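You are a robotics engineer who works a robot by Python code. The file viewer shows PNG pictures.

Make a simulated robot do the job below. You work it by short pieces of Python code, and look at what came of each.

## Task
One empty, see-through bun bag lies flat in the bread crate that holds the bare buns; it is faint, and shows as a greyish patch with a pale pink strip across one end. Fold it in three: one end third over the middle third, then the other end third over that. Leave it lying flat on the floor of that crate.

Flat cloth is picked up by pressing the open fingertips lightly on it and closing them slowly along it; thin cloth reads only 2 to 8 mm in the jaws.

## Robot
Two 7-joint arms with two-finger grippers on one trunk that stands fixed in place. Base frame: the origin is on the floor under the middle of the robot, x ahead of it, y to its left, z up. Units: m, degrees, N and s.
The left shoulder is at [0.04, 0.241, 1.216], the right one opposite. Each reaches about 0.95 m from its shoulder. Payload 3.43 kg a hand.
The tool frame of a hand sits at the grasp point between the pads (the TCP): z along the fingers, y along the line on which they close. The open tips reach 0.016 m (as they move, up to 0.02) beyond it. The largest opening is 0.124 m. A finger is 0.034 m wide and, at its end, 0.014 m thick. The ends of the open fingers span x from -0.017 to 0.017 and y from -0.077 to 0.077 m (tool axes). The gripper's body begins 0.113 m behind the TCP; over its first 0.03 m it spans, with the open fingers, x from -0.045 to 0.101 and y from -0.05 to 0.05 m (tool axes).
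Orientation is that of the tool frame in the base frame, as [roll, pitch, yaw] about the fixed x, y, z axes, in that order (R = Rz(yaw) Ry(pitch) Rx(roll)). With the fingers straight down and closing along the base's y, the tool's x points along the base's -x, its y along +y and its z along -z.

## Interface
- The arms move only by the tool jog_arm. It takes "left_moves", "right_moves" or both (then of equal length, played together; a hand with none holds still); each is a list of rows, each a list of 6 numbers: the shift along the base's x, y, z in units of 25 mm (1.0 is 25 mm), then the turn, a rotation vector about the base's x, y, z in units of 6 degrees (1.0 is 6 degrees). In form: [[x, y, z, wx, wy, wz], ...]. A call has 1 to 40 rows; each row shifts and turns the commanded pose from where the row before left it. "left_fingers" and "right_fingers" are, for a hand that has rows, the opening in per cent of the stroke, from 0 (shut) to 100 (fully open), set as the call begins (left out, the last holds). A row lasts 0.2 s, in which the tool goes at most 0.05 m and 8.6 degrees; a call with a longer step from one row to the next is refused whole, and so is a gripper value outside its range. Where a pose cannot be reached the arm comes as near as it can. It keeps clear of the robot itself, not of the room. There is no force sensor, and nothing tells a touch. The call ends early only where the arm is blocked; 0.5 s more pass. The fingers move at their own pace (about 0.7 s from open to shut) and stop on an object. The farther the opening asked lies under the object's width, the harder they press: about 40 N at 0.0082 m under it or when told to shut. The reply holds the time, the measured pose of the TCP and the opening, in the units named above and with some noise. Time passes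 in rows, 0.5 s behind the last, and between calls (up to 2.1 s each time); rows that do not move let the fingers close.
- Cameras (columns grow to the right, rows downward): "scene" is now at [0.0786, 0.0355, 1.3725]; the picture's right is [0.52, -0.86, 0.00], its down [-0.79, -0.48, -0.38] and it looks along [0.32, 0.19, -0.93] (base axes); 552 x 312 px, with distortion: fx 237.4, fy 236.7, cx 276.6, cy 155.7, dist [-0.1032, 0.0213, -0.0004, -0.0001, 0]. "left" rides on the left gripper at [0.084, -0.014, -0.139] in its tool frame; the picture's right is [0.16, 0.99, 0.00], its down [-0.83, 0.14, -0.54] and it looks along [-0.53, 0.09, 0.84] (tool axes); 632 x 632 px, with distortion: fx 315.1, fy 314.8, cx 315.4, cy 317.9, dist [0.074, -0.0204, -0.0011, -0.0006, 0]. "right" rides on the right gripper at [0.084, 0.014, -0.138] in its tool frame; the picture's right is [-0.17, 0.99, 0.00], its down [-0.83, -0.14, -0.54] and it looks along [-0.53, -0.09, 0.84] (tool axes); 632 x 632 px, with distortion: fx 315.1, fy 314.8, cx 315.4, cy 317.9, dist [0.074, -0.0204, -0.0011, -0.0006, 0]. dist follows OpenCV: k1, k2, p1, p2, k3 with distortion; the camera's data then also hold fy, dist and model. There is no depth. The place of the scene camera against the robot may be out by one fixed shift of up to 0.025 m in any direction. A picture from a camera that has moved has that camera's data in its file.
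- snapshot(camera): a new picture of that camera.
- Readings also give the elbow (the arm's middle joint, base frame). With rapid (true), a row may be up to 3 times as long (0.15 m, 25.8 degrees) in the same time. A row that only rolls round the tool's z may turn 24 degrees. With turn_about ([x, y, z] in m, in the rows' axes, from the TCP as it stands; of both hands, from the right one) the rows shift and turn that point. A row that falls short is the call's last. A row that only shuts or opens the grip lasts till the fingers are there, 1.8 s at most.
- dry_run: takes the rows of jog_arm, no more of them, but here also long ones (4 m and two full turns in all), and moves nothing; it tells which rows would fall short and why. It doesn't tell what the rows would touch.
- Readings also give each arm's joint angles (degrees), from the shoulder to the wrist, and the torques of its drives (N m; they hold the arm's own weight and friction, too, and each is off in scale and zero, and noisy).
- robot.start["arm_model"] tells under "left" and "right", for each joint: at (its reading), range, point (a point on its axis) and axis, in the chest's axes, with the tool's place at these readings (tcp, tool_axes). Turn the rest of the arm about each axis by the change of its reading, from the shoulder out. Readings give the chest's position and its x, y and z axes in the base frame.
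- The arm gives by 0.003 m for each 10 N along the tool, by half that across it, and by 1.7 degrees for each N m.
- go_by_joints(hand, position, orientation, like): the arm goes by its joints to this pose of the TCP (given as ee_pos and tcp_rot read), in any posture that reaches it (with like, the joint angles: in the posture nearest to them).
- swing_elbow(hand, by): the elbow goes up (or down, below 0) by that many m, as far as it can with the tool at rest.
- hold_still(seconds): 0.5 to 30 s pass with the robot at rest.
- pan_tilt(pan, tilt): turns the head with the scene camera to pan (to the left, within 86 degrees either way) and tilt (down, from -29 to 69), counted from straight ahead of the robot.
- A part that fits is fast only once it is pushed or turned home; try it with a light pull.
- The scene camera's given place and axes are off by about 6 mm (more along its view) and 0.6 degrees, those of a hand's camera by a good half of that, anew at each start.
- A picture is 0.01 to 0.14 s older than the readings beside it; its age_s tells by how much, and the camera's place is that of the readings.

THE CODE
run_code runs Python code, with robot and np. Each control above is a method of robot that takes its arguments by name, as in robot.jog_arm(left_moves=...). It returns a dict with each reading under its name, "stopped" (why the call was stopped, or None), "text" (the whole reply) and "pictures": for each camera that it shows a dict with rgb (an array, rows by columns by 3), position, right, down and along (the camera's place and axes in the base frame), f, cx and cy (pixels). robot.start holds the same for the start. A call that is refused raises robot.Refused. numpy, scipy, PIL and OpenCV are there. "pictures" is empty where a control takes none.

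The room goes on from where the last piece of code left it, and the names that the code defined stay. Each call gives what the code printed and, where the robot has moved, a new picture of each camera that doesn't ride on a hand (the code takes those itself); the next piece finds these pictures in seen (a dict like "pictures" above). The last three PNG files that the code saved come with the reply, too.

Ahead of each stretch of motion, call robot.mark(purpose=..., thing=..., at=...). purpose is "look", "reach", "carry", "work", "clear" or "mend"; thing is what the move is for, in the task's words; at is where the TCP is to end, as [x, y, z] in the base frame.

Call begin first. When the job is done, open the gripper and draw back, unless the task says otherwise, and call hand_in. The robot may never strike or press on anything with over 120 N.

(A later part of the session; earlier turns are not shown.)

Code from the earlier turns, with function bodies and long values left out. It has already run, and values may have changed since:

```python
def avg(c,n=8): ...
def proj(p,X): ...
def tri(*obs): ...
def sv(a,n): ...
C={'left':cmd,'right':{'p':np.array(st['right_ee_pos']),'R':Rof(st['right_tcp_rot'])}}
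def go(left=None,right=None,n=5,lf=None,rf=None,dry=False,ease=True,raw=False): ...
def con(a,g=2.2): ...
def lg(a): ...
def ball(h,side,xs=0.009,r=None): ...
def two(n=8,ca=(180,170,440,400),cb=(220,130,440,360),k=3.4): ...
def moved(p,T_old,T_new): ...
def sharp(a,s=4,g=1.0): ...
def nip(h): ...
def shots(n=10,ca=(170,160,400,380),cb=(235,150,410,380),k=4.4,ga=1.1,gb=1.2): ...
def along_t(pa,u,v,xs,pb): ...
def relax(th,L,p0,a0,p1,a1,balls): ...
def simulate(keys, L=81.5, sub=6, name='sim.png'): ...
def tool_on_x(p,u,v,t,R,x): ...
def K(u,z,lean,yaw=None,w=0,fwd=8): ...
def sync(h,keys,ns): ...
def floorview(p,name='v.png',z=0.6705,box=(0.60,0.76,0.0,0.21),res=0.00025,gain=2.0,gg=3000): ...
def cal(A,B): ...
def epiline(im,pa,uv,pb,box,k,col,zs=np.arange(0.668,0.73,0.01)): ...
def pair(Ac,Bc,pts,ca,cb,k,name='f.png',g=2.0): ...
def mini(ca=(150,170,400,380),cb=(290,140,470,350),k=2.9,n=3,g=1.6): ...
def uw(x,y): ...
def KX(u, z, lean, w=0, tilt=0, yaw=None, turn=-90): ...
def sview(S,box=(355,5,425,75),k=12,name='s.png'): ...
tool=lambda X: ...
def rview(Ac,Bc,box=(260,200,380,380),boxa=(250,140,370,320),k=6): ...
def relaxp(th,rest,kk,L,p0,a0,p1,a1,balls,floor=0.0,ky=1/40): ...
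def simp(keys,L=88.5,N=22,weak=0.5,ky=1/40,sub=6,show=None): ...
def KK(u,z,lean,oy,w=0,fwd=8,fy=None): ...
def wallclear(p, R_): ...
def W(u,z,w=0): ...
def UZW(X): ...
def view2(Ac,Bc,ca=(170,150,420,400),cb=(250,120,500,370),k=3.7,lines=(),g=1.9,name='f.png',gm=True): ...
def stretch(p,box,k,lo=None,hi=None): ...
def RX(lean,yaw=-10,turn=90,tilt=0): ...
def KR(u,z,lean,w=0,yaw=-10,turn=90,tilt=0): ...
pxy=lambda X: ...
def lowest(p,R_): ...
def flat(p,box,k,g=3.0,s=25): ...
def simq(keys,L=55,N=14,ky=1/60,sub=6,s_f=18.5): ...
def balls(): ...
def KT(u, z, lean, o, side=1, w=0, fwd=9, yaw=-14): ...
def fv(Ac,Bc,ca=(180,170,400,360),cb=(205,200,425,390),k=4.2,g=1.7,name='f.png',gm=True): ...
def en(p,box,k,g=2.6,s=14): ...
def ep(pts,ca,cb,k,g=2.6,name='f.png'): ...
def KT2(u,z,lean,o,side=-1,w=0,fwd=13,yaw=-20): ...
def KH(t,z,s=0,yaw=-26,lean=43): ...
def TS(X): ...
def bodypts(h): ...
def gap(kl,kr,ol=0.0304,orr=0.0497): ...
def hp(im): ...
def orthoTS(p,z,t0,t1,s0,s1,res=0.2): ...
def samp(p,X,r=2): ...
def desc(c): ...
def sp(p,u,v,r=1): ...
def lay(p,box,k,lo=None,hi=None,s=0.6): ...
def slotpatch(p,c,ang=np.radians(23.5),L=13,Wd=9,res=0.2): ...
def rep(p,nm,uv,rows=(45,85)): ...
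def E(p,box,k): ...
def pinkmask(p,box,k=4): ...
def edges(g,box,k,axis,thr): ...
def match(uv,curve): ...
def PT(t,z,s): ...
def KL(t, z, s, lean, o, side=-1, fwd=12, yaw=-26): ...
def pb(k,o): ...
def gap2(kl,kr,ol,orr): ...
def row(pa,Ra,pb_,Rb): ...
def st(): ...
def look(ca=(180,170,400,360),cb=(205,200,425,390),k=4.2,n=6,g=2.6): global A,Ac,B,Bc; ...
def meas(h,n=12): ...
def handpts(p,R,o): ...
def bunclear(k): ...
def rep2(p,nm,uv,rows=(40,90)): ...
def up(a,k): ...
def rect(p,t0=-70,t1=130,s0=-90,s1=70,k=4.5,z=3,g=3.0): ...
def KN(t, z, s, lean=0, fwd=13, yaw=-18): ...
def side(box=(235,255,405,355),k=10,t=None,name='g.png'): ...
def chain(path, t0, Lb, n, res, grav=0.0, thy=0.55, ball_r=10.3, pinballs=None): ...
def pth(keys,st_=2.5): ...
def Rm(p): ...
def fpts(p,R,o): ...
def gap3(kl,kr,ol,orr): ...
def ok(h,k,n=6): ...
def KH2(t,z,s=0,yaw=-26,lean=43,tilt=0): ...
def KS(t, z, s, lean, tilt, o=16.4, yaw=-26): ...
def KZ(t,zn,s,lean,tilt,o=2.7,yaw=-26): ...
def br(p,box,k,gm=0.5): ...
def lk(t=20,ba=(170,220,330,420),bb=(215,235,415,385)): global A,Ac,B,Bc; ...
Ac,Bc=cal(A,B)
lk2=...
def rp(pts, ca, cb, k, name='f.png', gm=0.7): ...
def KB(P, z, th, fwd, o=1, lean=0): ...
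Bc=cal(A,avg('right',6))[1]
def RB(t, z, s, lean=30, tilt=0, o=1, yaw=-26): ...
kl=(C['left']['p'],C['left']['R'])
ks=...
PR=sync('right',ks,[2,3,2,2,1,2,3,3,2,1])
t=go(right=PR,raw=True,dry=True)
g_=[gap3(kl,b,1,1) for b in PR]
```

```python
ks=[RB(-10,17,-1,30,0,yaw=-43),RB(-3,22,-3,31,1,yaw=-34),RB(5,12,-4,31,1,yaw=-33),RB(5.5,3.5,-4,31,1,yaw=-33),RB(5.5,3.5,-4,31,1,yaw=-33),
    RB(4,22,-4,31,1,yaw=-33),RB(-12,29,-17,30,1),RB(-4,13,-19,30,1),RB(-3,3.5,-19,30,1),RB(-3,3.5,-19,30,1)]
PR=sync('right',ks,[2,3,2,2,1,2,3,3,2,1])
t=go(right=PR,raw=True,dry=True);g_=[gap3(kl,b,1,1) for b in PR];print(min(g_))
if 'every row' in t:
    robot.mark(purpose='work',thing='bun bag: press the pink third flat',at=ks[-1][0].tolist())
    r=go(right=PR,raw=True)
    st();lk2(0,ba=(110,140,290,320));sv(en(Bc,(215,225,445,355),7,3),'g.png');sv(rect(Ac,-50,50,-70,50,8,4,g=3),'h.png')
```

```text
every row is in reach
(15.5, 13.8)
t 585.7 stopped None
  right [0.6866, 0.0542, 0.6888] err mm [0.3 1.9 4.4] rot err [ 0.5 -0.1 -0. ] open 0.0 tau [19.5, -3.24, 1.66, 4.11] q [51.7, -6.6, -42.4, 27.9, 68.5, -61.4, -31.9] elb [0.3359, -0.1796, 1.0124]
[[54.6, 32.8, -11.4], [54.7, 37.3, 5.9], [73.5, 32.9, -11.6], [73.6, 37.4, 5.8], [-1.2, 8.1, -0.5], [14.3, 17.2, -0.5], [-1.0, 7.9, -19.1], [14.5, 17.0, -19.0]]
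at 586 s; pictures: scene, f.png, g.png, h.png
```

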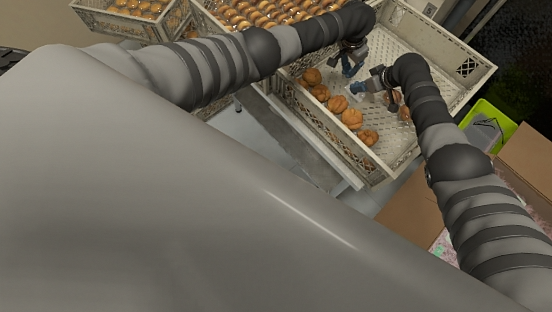

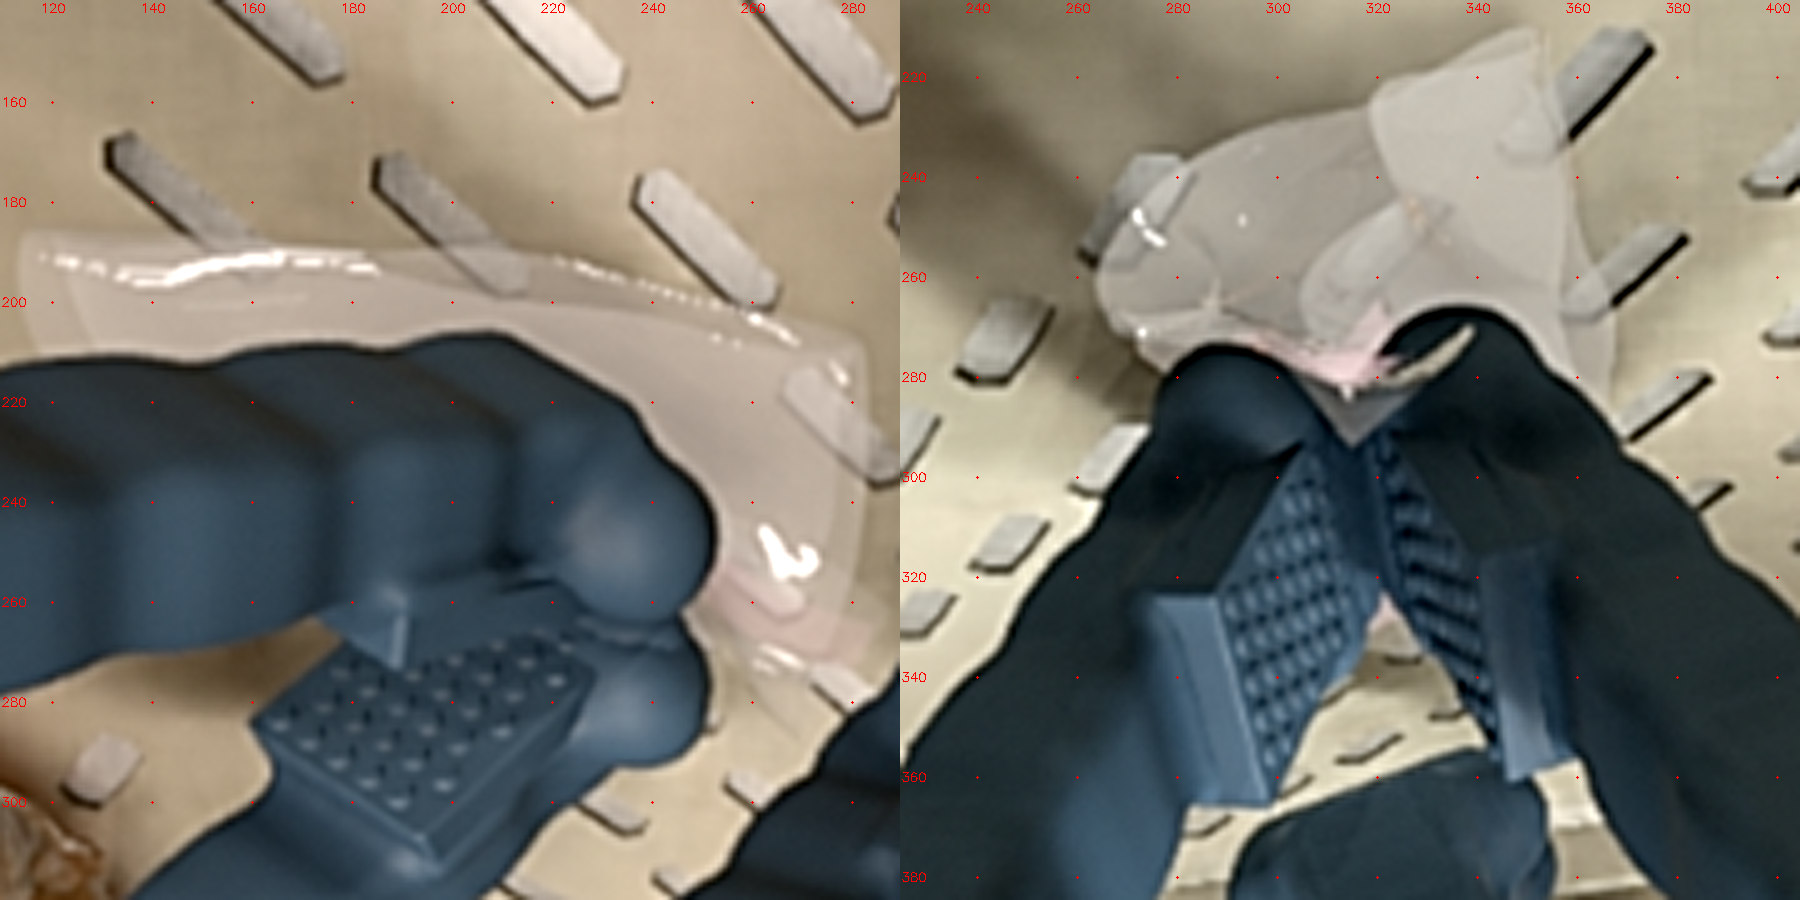

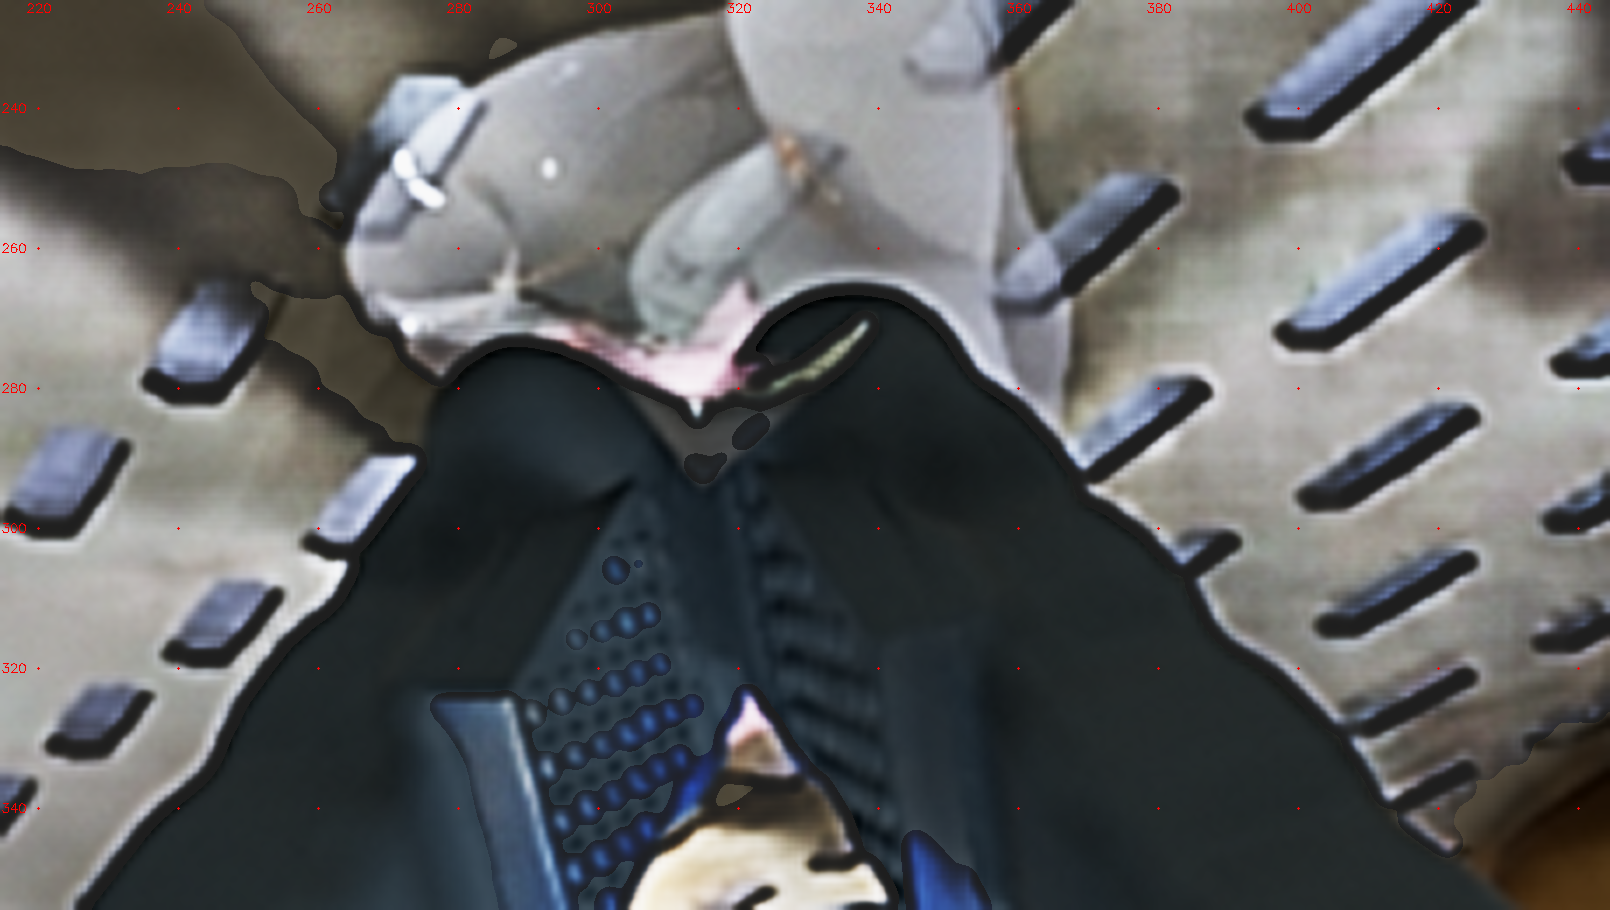

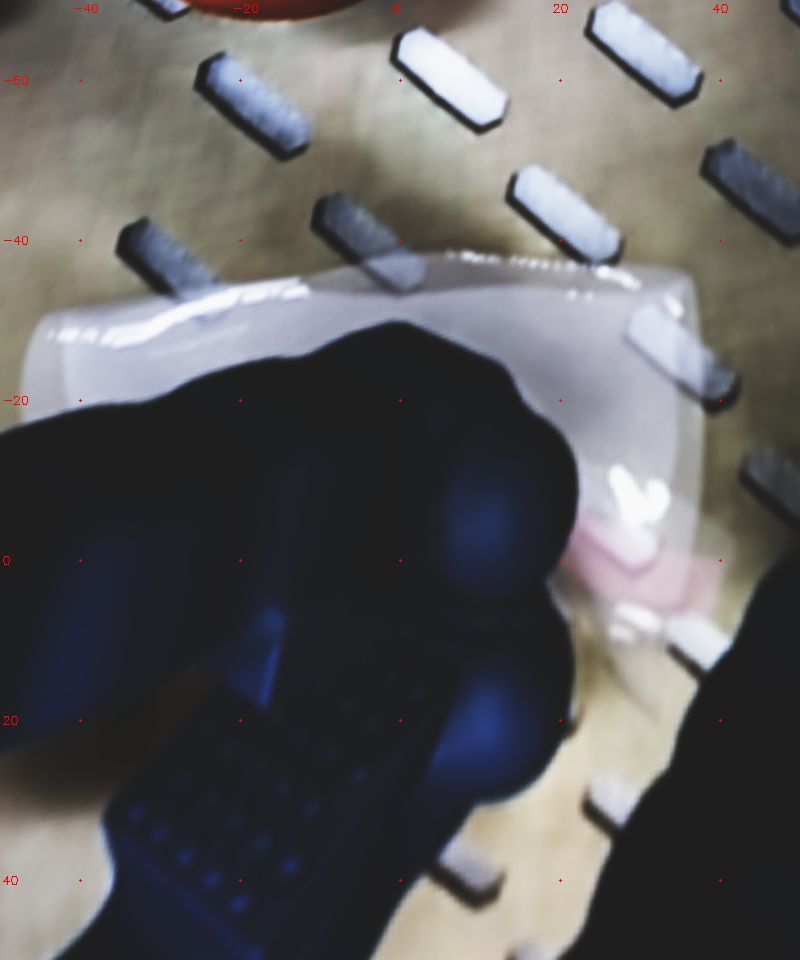

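```python
ks=[RB(0,20,-19,30,1),RB(6,55,-16,30,1)]
PR=sync('right',ks,[3,4])
t=go(right=PR,raw=True,dry=True);g_=[gap3(kl,b,1,1) for b in PR];print(min(g_,key=lambda x:x[1]))
if 'every row' in t:
    robot.mark(purpose='clear',thing='bun bag: lift off to check the fold',at=ks[-1][0].tolist())
    r=go(right=PR,raw=True)
    st();lk2(0,ba=(110,140,310,320));sv(en(Bc,(235,150,415,290),7,3),'g.png');sv(rect(Ac,-60,55,-70,50,8,4,g=3),'h.png')
```

```text
every row is in reach
(13.1, 15.2)
t 587.6 stopped None
  right [0.6941, 0.0614, 0.7365] err mm [1.2 2.3 0.6] rot err [ 0.1 -0.2 -0.2] open 0.0 tau [24.25, -4.05, 3.27, 7.68] q [51.9, -4.3, -42.4, 38.3, 68.0, -69.9, -21.8] elb [0.3414, -0.1907, 1.0094]
[[54.9, 32.5, -11.5], [55.0, 37.0, 6.0], [73.7, 32.6, -11.6], [73.8, 37.1, 5.8], [8.4, 55.9, 3.1], [24.0, 64.9, 3.2], [8.7, 55.5, -15.4], [24.2, 64.6, -15.4]]
at 588 s; pictures: scene, f.png, g.png, h.png
```

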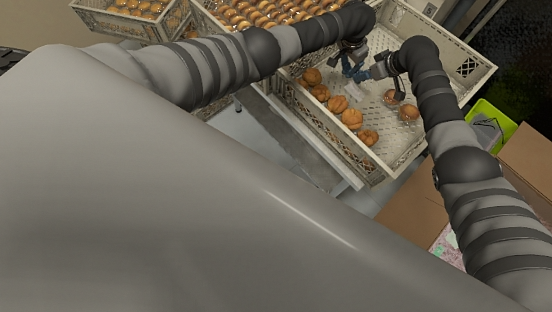

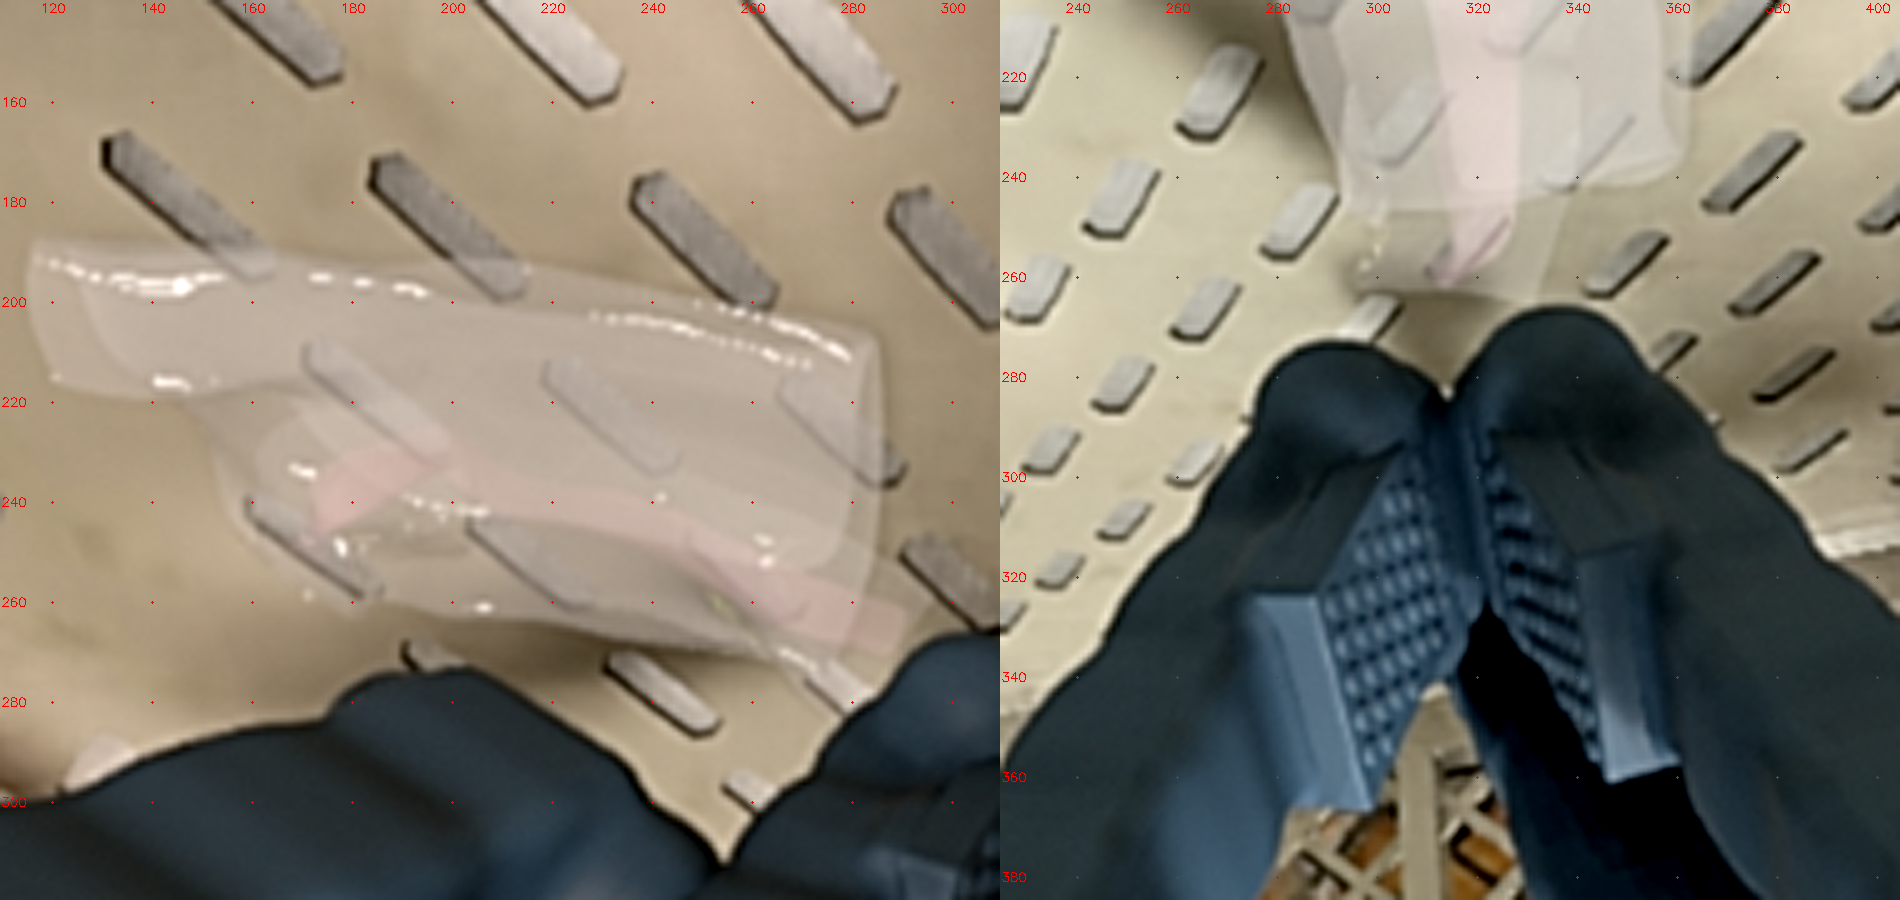

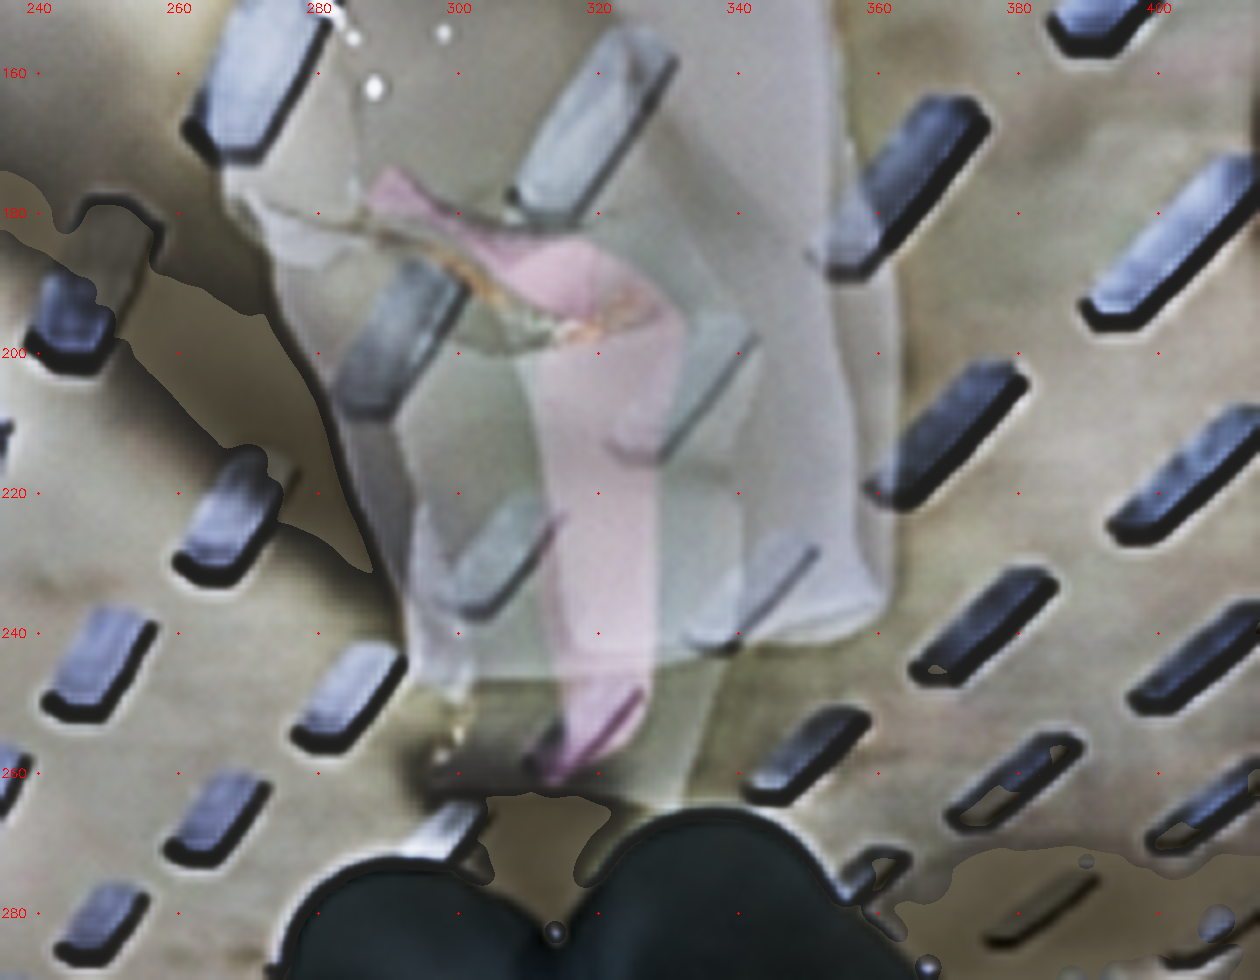

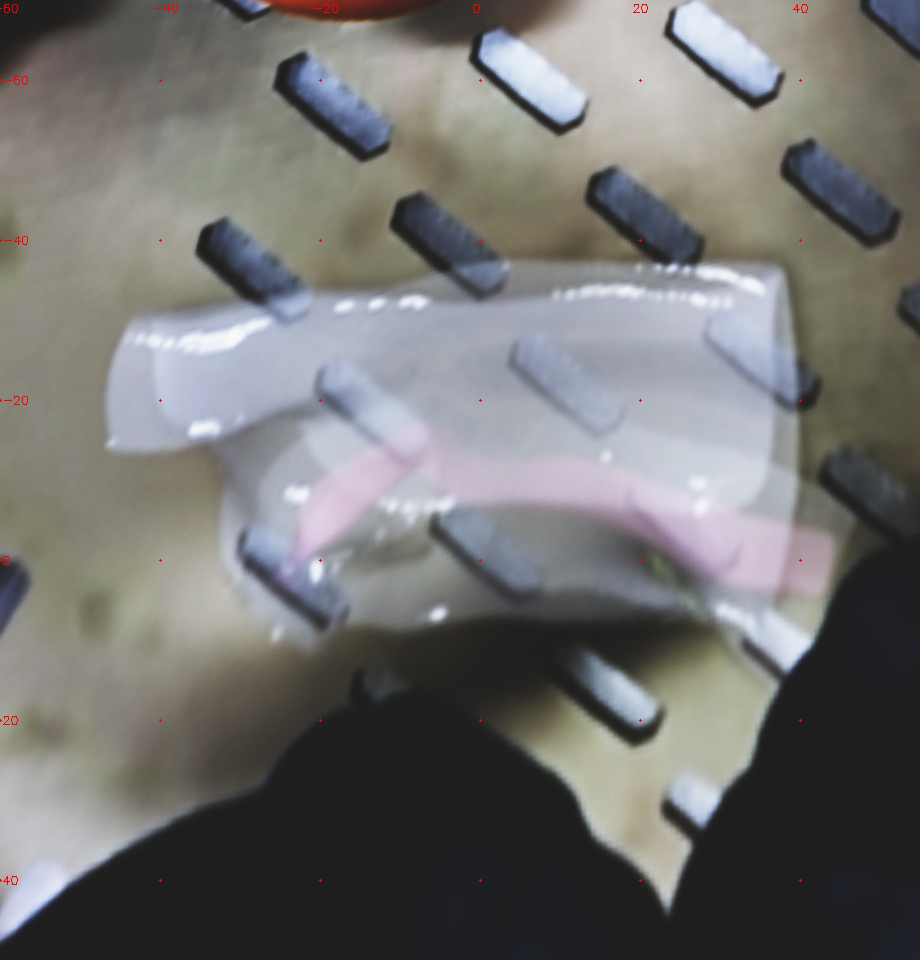

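```python
sv(en(Bc,(235,85,415,290),5,3),'g.png')
rp([(314,261),(297,262),(331,265),(293,246),(360,238),(320,225),(316,190),(305,199),(289,176),(330,197)],(105,170,315,300),(255,100,375,280),5)
sv(en(Ac,(105,170,315,300),7,3),'h.png')
```

```text
at 588 s; pictures: g.png, f.png, h.png
```

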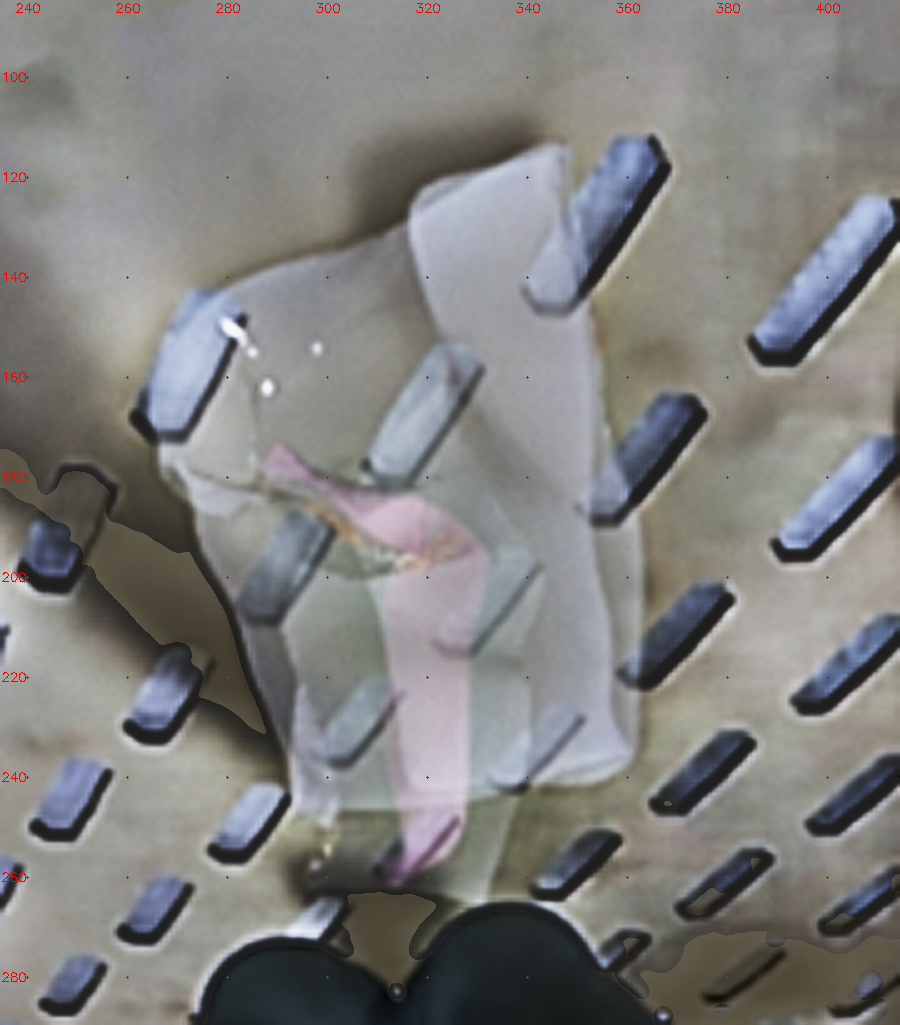

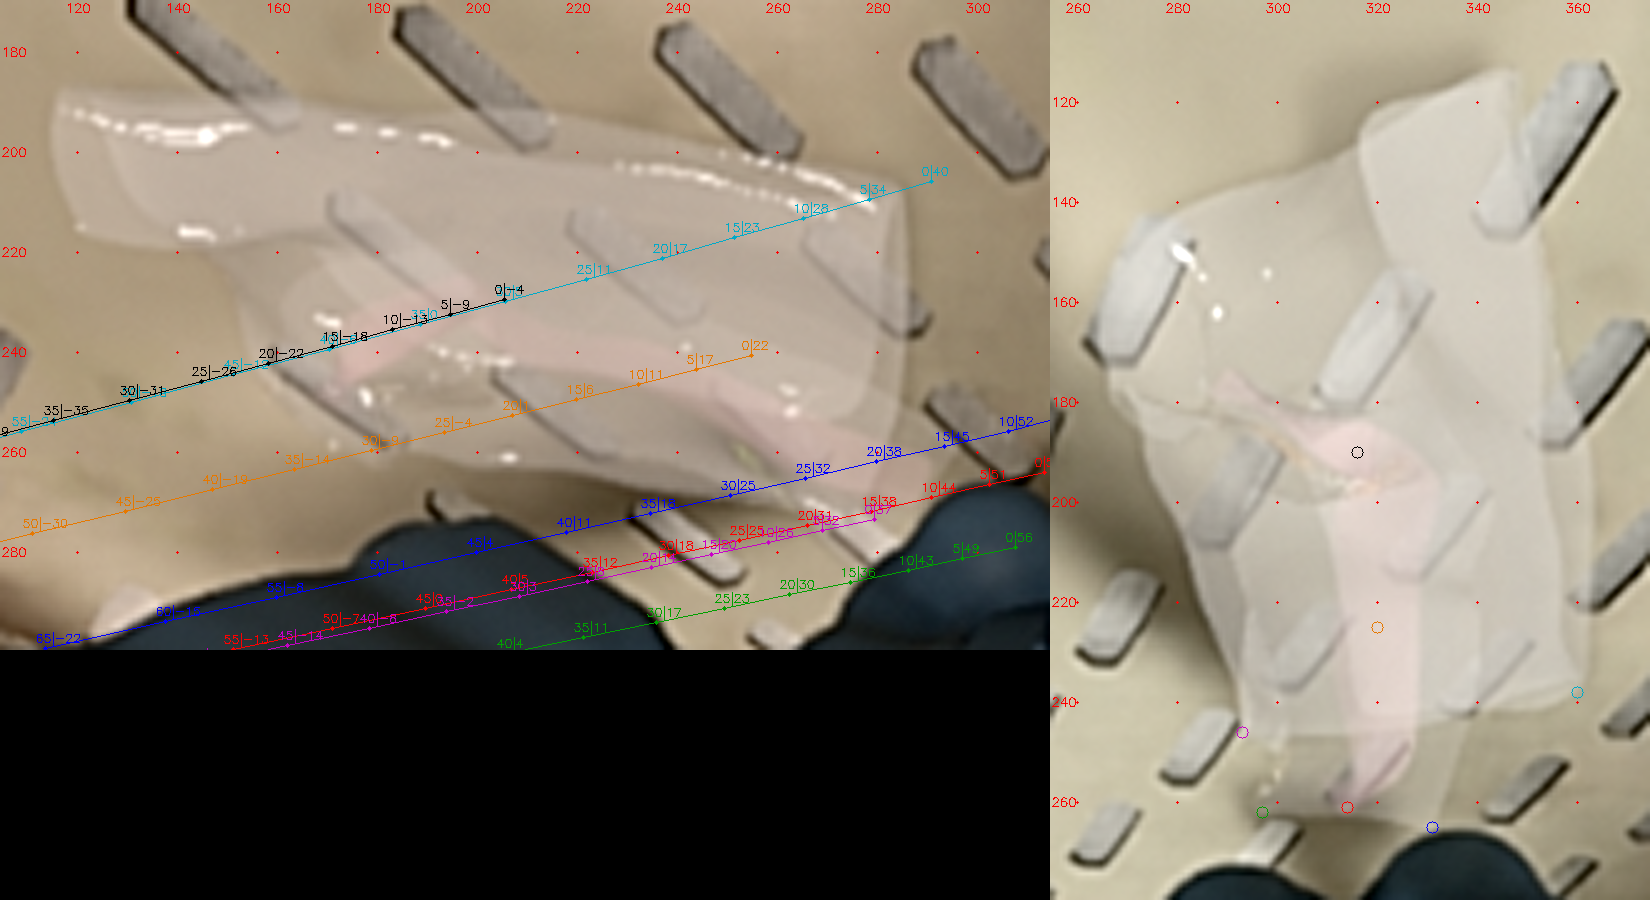

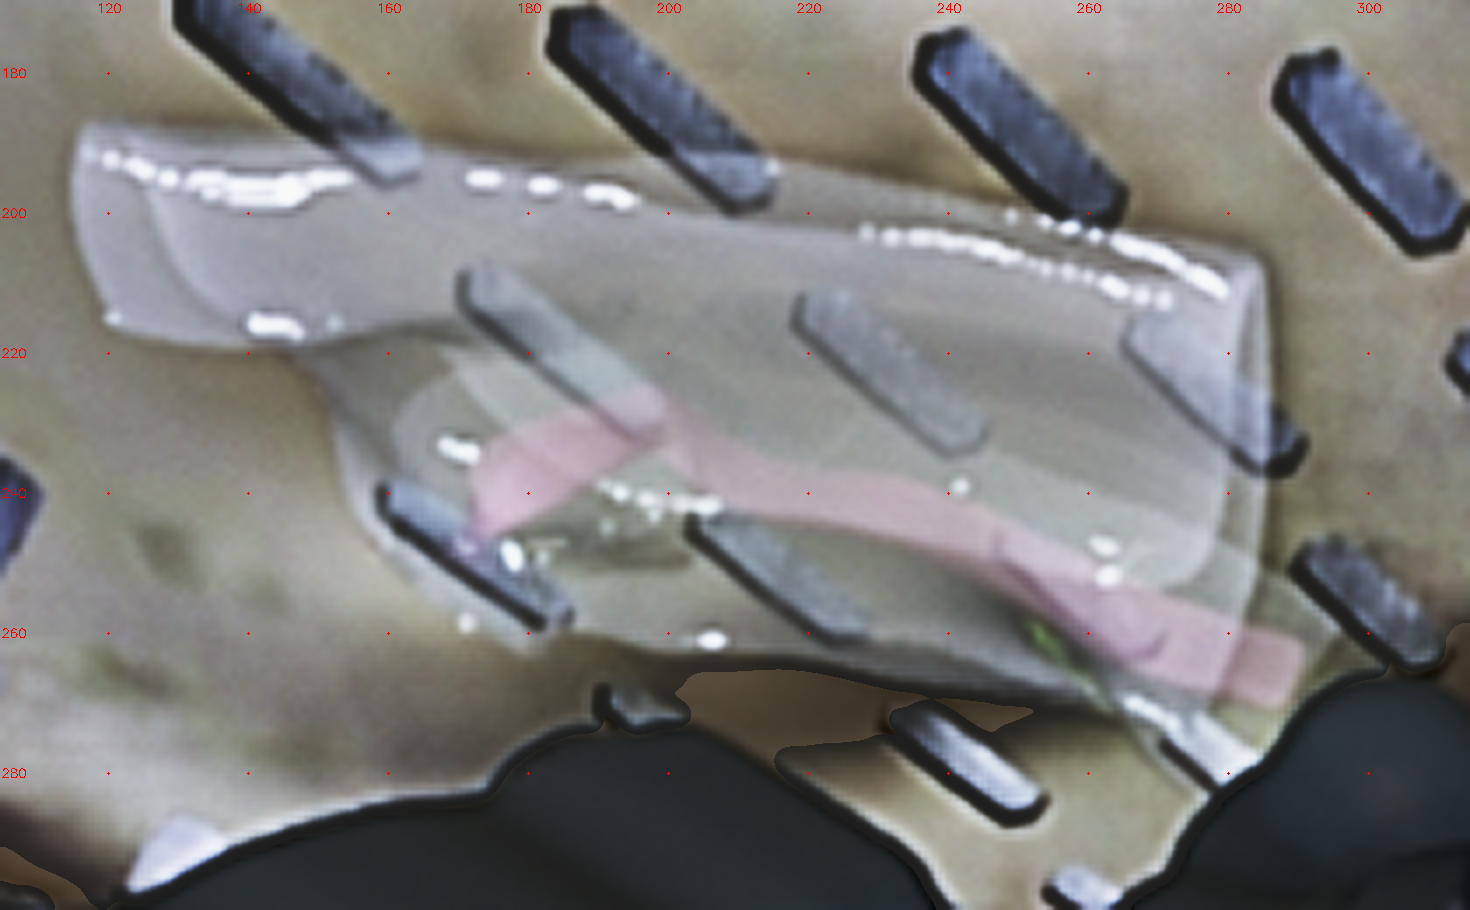

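```python
for a,b in [((117,187),(347,114)),((120,215),(317,125)),((284,205),(360,238)),((288,268),(314,261)),((290,260),(326,254))]:
    X,e=tri((Ac,*a),(Bc,*b));print(a,b,TS(X),e)
kr1=RB(-17,42,-25,30,0);kr2=RB(-17,16,-25,30,0);kr3=RB(-17,3.5,-25,30,0)
kl1=KB((33,2),32,0,15,lean=3);kl2=KB((33,2),15,0,15,lean=3);kl3=KB((33,2),2.5,0,15,lean=3)
PR=sync('right',[kr1,kr2,kr3,kr3],[5,3,3,1]);PL=sync('left',[(C['left']['p'],C['left']['R']),kl1,kl2,kl3,kl3],[2,3,3,3,1])
t=go(left=PL,right=PR,raw=True,dry=True);g_=[gap3(a,b,1,1) for a,b in zip(PL,PR)];print(g_)
if 'every row' in t and min(x[1] for x in g_)>6:
    robot.mark(purpose='work',thing='bun bag: press it flat',at=kr3[0].tolist())
    r=go(left=PL,right=PR,raw=True)
    st();lk2(0,ba=(130,170,330,350));sv(en(Bc,(235,200,415,340),7,3),'g.png');sv(rect(Ac,-60,55,-70,50,8,4,g=3),'h.png')
```

```text
(117, 187) (347, 114) [-43.7   3.9 -31.2] [array([-1.4, -2.2]), array([-1.8,  1.8])]
(120, 215) (317, 125) [-44.3   7.8 -18. ] [array([-0.9, -1.5]), array([-1.3,  1.4])]
(284, 205) (360, 238) [ 37.4   2.2 -36. ] [array([0.3, 1.3]), array([ 0.7, -0.7])]
(288, 268) (314, 261) [43.3 10.8 -2.9] [array([0.2, 0.8]), array([ 0.4, -0.6])]
(290, 260) (326, 254) [43.   8.7 -9.9] [array([-0.9, -3.3]), array([-1.7,  2.2])]
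every row is in reach
[(20.2, 21.8), (26.4, 27.8), (25.7, 25.0), (18.5, 15.4), (14.1, 9.1), (14.3, 9.7), (14.5, 10.3), (14.5, 10.1), (14.5, 10.1), (14.5, 10.1), (14.5, 10.1), (14.5, 10.1)]
t 590.2 stopped None
  left [0.7198, 0.0844, 0.6868] err mm [-0.9  2.   4.3] rot err [0.2 0.1 0.4] open 0.0002 tau [23.08, -1.13, 3.71, 5.22] q [57.2, -3.5, -48.6, 23.4, 56.1, -70.1, 15.7] elb [0.3557, 0.1943, 1.0392]
  right [0.6751, 0.0436, 0.6893] err mm [0.2 1.2 5. ] rot err [ 0.2 -0.5 -0.1] open 0.0 tau [18.01, -2.38, 1.71, 5.06] q [48.0, -3.1, -42.0, 37.1, 67.8, -65.5, -27.5] elb [0.3233, -0.2001, 0.9868]
[[34.9, 6.8, 0.3], [34.8, 11.4, 17.8], [53.7, 7.8, 0.2], [53.5, 12.4, 17.6], [-15.7, 8.5, -6.3], [-0.2, 17.6, -6.2], [-15.7, 8.4, -24.8], [-0.2, 17.5, -24.8]]
at 590 s; pictures: scene, f.png, g.png, h.png
```

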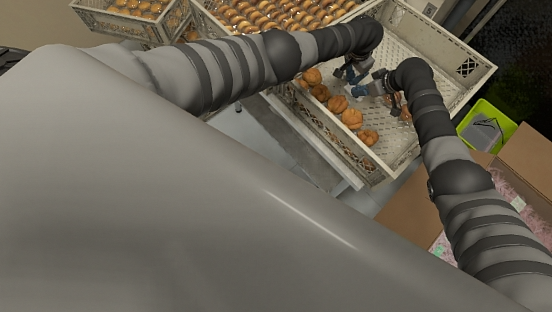

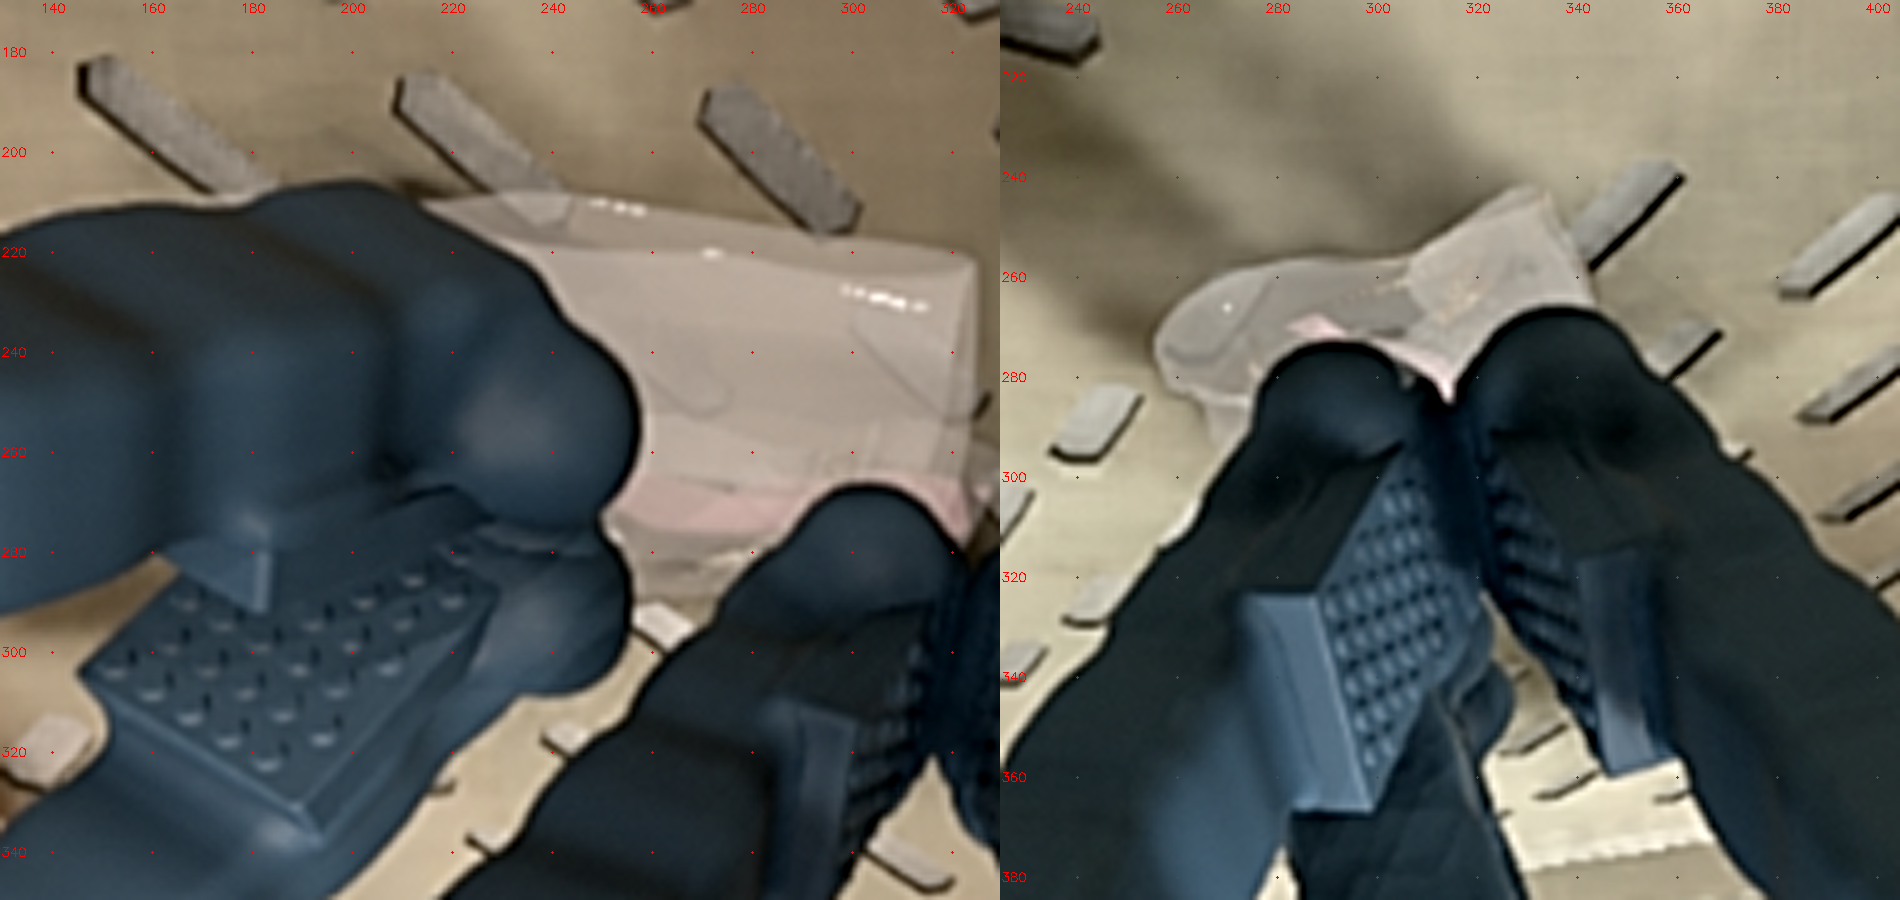

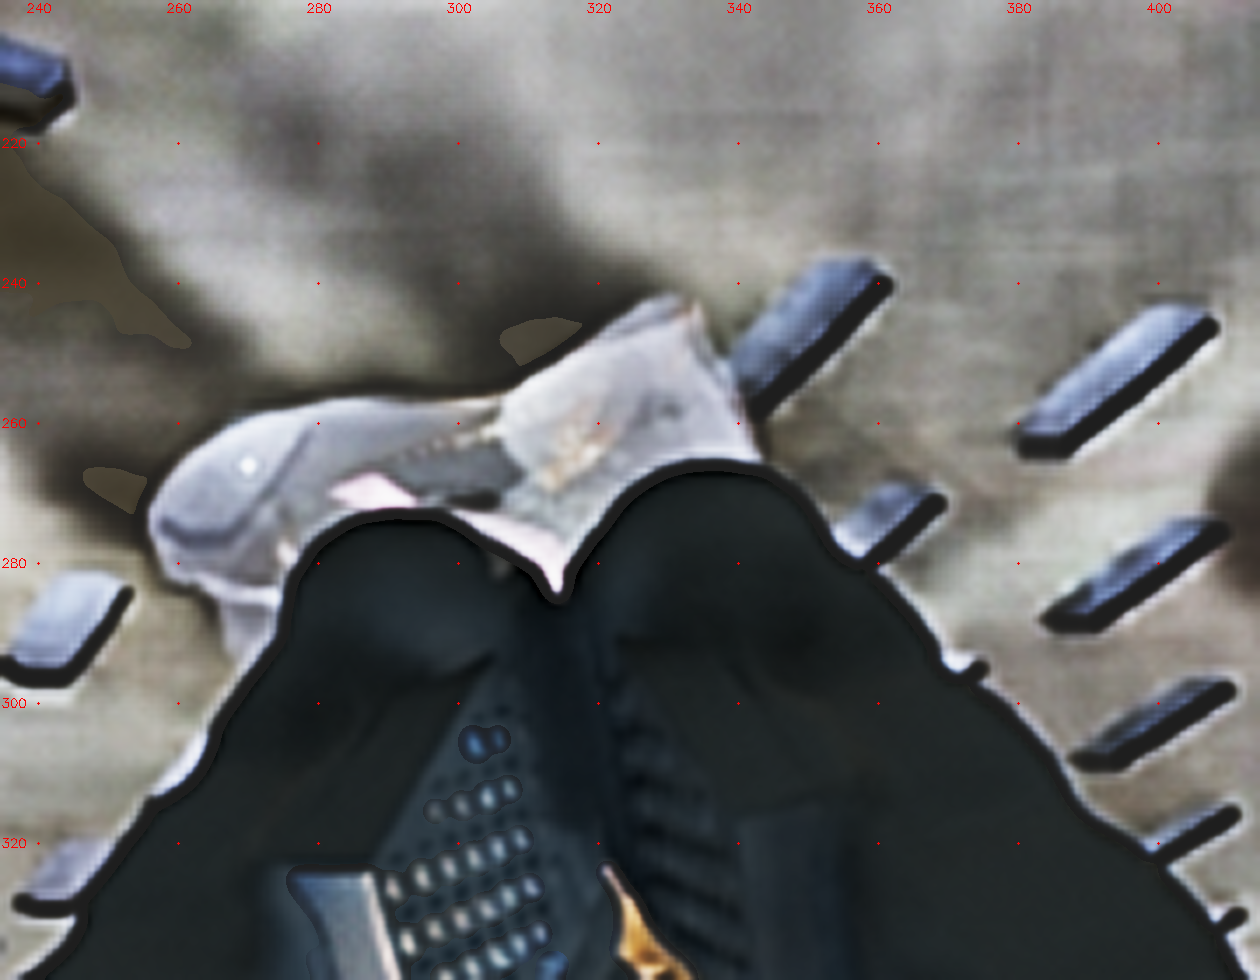

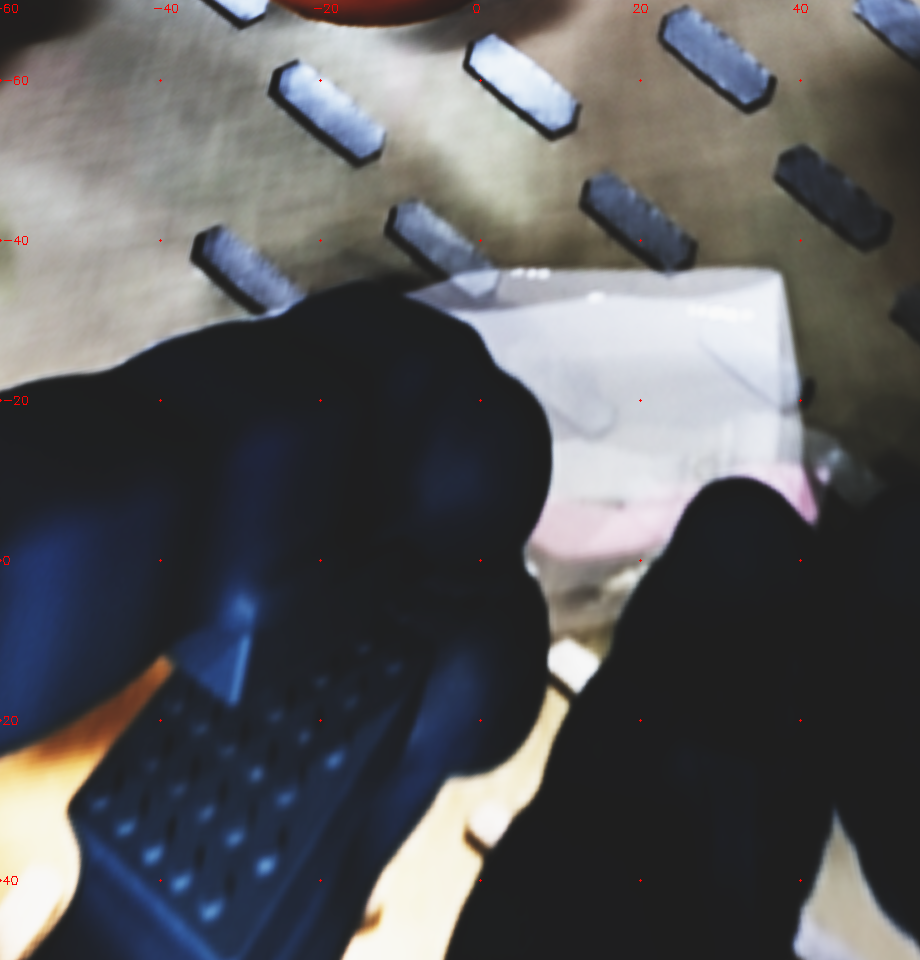

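```python
kr1=RB(-16,28,-25,30,0);kr2=RB(-10,72,-22,26,1)
kl1=KB((34,2),26,0,15,lean=3);kl2=KB((52,-6),48,0,15,lean=0)
PR=sync('right',[kr1,kr2,kr2],[3,5,2]);PL=sync('left',[(C['left']['p'],C['left']['R']),kl1,kl2],[2,3,5])
t=go(left=PL,right=PR,raw=True,dry=True);g_=[gap3(a,b,1,1) for a,b in zip(PL,PR)];print(g_,wallclear(*kl2))
if 'every row' in t and min(x[1] for x in g_)>6:
    robot.mark(purpose='clear',thing='bun bag',at=kr2[0].tolist())
    r=go(left=PL,right=PR,raw=True)
    st();A=avg('left',10);B=avg('right',10);Ac,Bc=cal(A,B)
    print([np.round(proj(p,PT(0,4,-14))) for p in (Ac,Bc)])
    sv(rect(Ac,-60,60,-60,40,8,4,g=3),'f.png');sv(rect(Bc,-60,60,-60,40,8,4,g=3),'g.png');sv(np.hstack([A['rgb'],B['rgb']]),'h.png')
```

```text
every row is in reach
[(14.0, 9.0), (13.2, 8.1), (12.7, 7.5), (12.1, 5.2), (10.7, 2.9), (10.2, 5.2), (11.9, 8.4), (15.5, 9.2), (20.7, 12.5), (26.4, 19.2)] (25, 264)
at 590 s; pictures: scene
```

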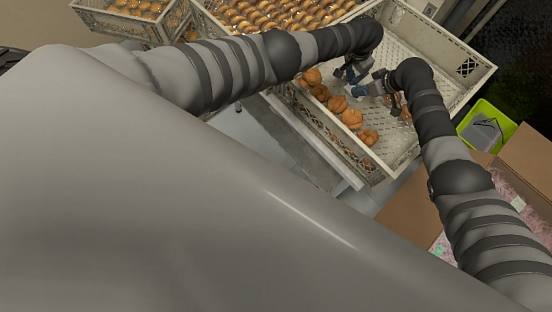

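```python
kr1=RB(-17.5,28,-25,30.5,0);kr2=RB(-22,72,-22,29,1)
PR=sync('right',[kr1,kr2,kr2],[3,5,2])
t=go(left=PL,right=PR,raw=True,dry=True);g_=[gap3(a,b,1,1) for a,b in zip(PL,PR)];print(g_,wallclear(*kl2))
if 'every row' in t and min(x[1] for x in g_)>6:
    robot.mark(purpose='clear',thing='bun bag',at=kr2[0].tolist())
    r=go(left=PL,right=PR,raw=True)
    st();A=avg('left',10);B=avg('right',10);Ac,Bc=cal(A,B)
    print([np.round(proj(p,PT(0,4,-14))) for p in (Ac,Bc)])
    sv(rect(Ac,-60,60,-60,40,8,4,g=3),'f.png');sv(rect(Bc,-60,60,-60,40,8,4,g=3),'g.png');sv(np.hstack([A['rgb'],B['rgb']]),'h.png')
```

```text
every row is in reach
[(14.3, 9.7), (14.1, 9.6), (14.2, 10.2), (15.2, 10.5), (16.7, 11.5), (19.3, 15.5), (23.2, 20.9), (28.0, 25.7), (33.2, 31.3), (38.8, 38.2)] (25, 264)
t 592.6 stopped None
  left [0.7201, 0.1061, 0.7306] err mm [-1.9  2.7  3.1] rot err [0.5 0.3 0.5] open 0.0002 tau [26.89, 0.15, 5.52, 8.12] q [55.1, 3.5, -44.5, 38.6, 61.3, -82.9, 21.2] elb [0.354, 0.2425, 1.0231]
  right [0.6745, 0.0383, 0.7536] err mm [-0.8  1.6  0.7] rot err [ 0.3 -0.3  0.3] open 0.0 tau [22.71, -2.69, 4.35, 7.69] q [48.3, 2.2, -44.4, 53.4, 69.9, -77.6, -12.6] elb [0.3271, -0.2319, 0.9864]
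[[54.0, 51.1, -8.9], [54.2, 55.6, 8.5], [72.8, 51.2, -9.0], [72.9, 55.7, 8.3], [-21.0, 73.0, -4.3], [-5.3, 81.8, -4.4], [-20.9, 72.7, -22.9], [-5.2, 81.5, -23.0]]
[array([222., 211.]), array([315., 220.])]
at 593 s; pictures: scene, f.png, g.png, h.png
```

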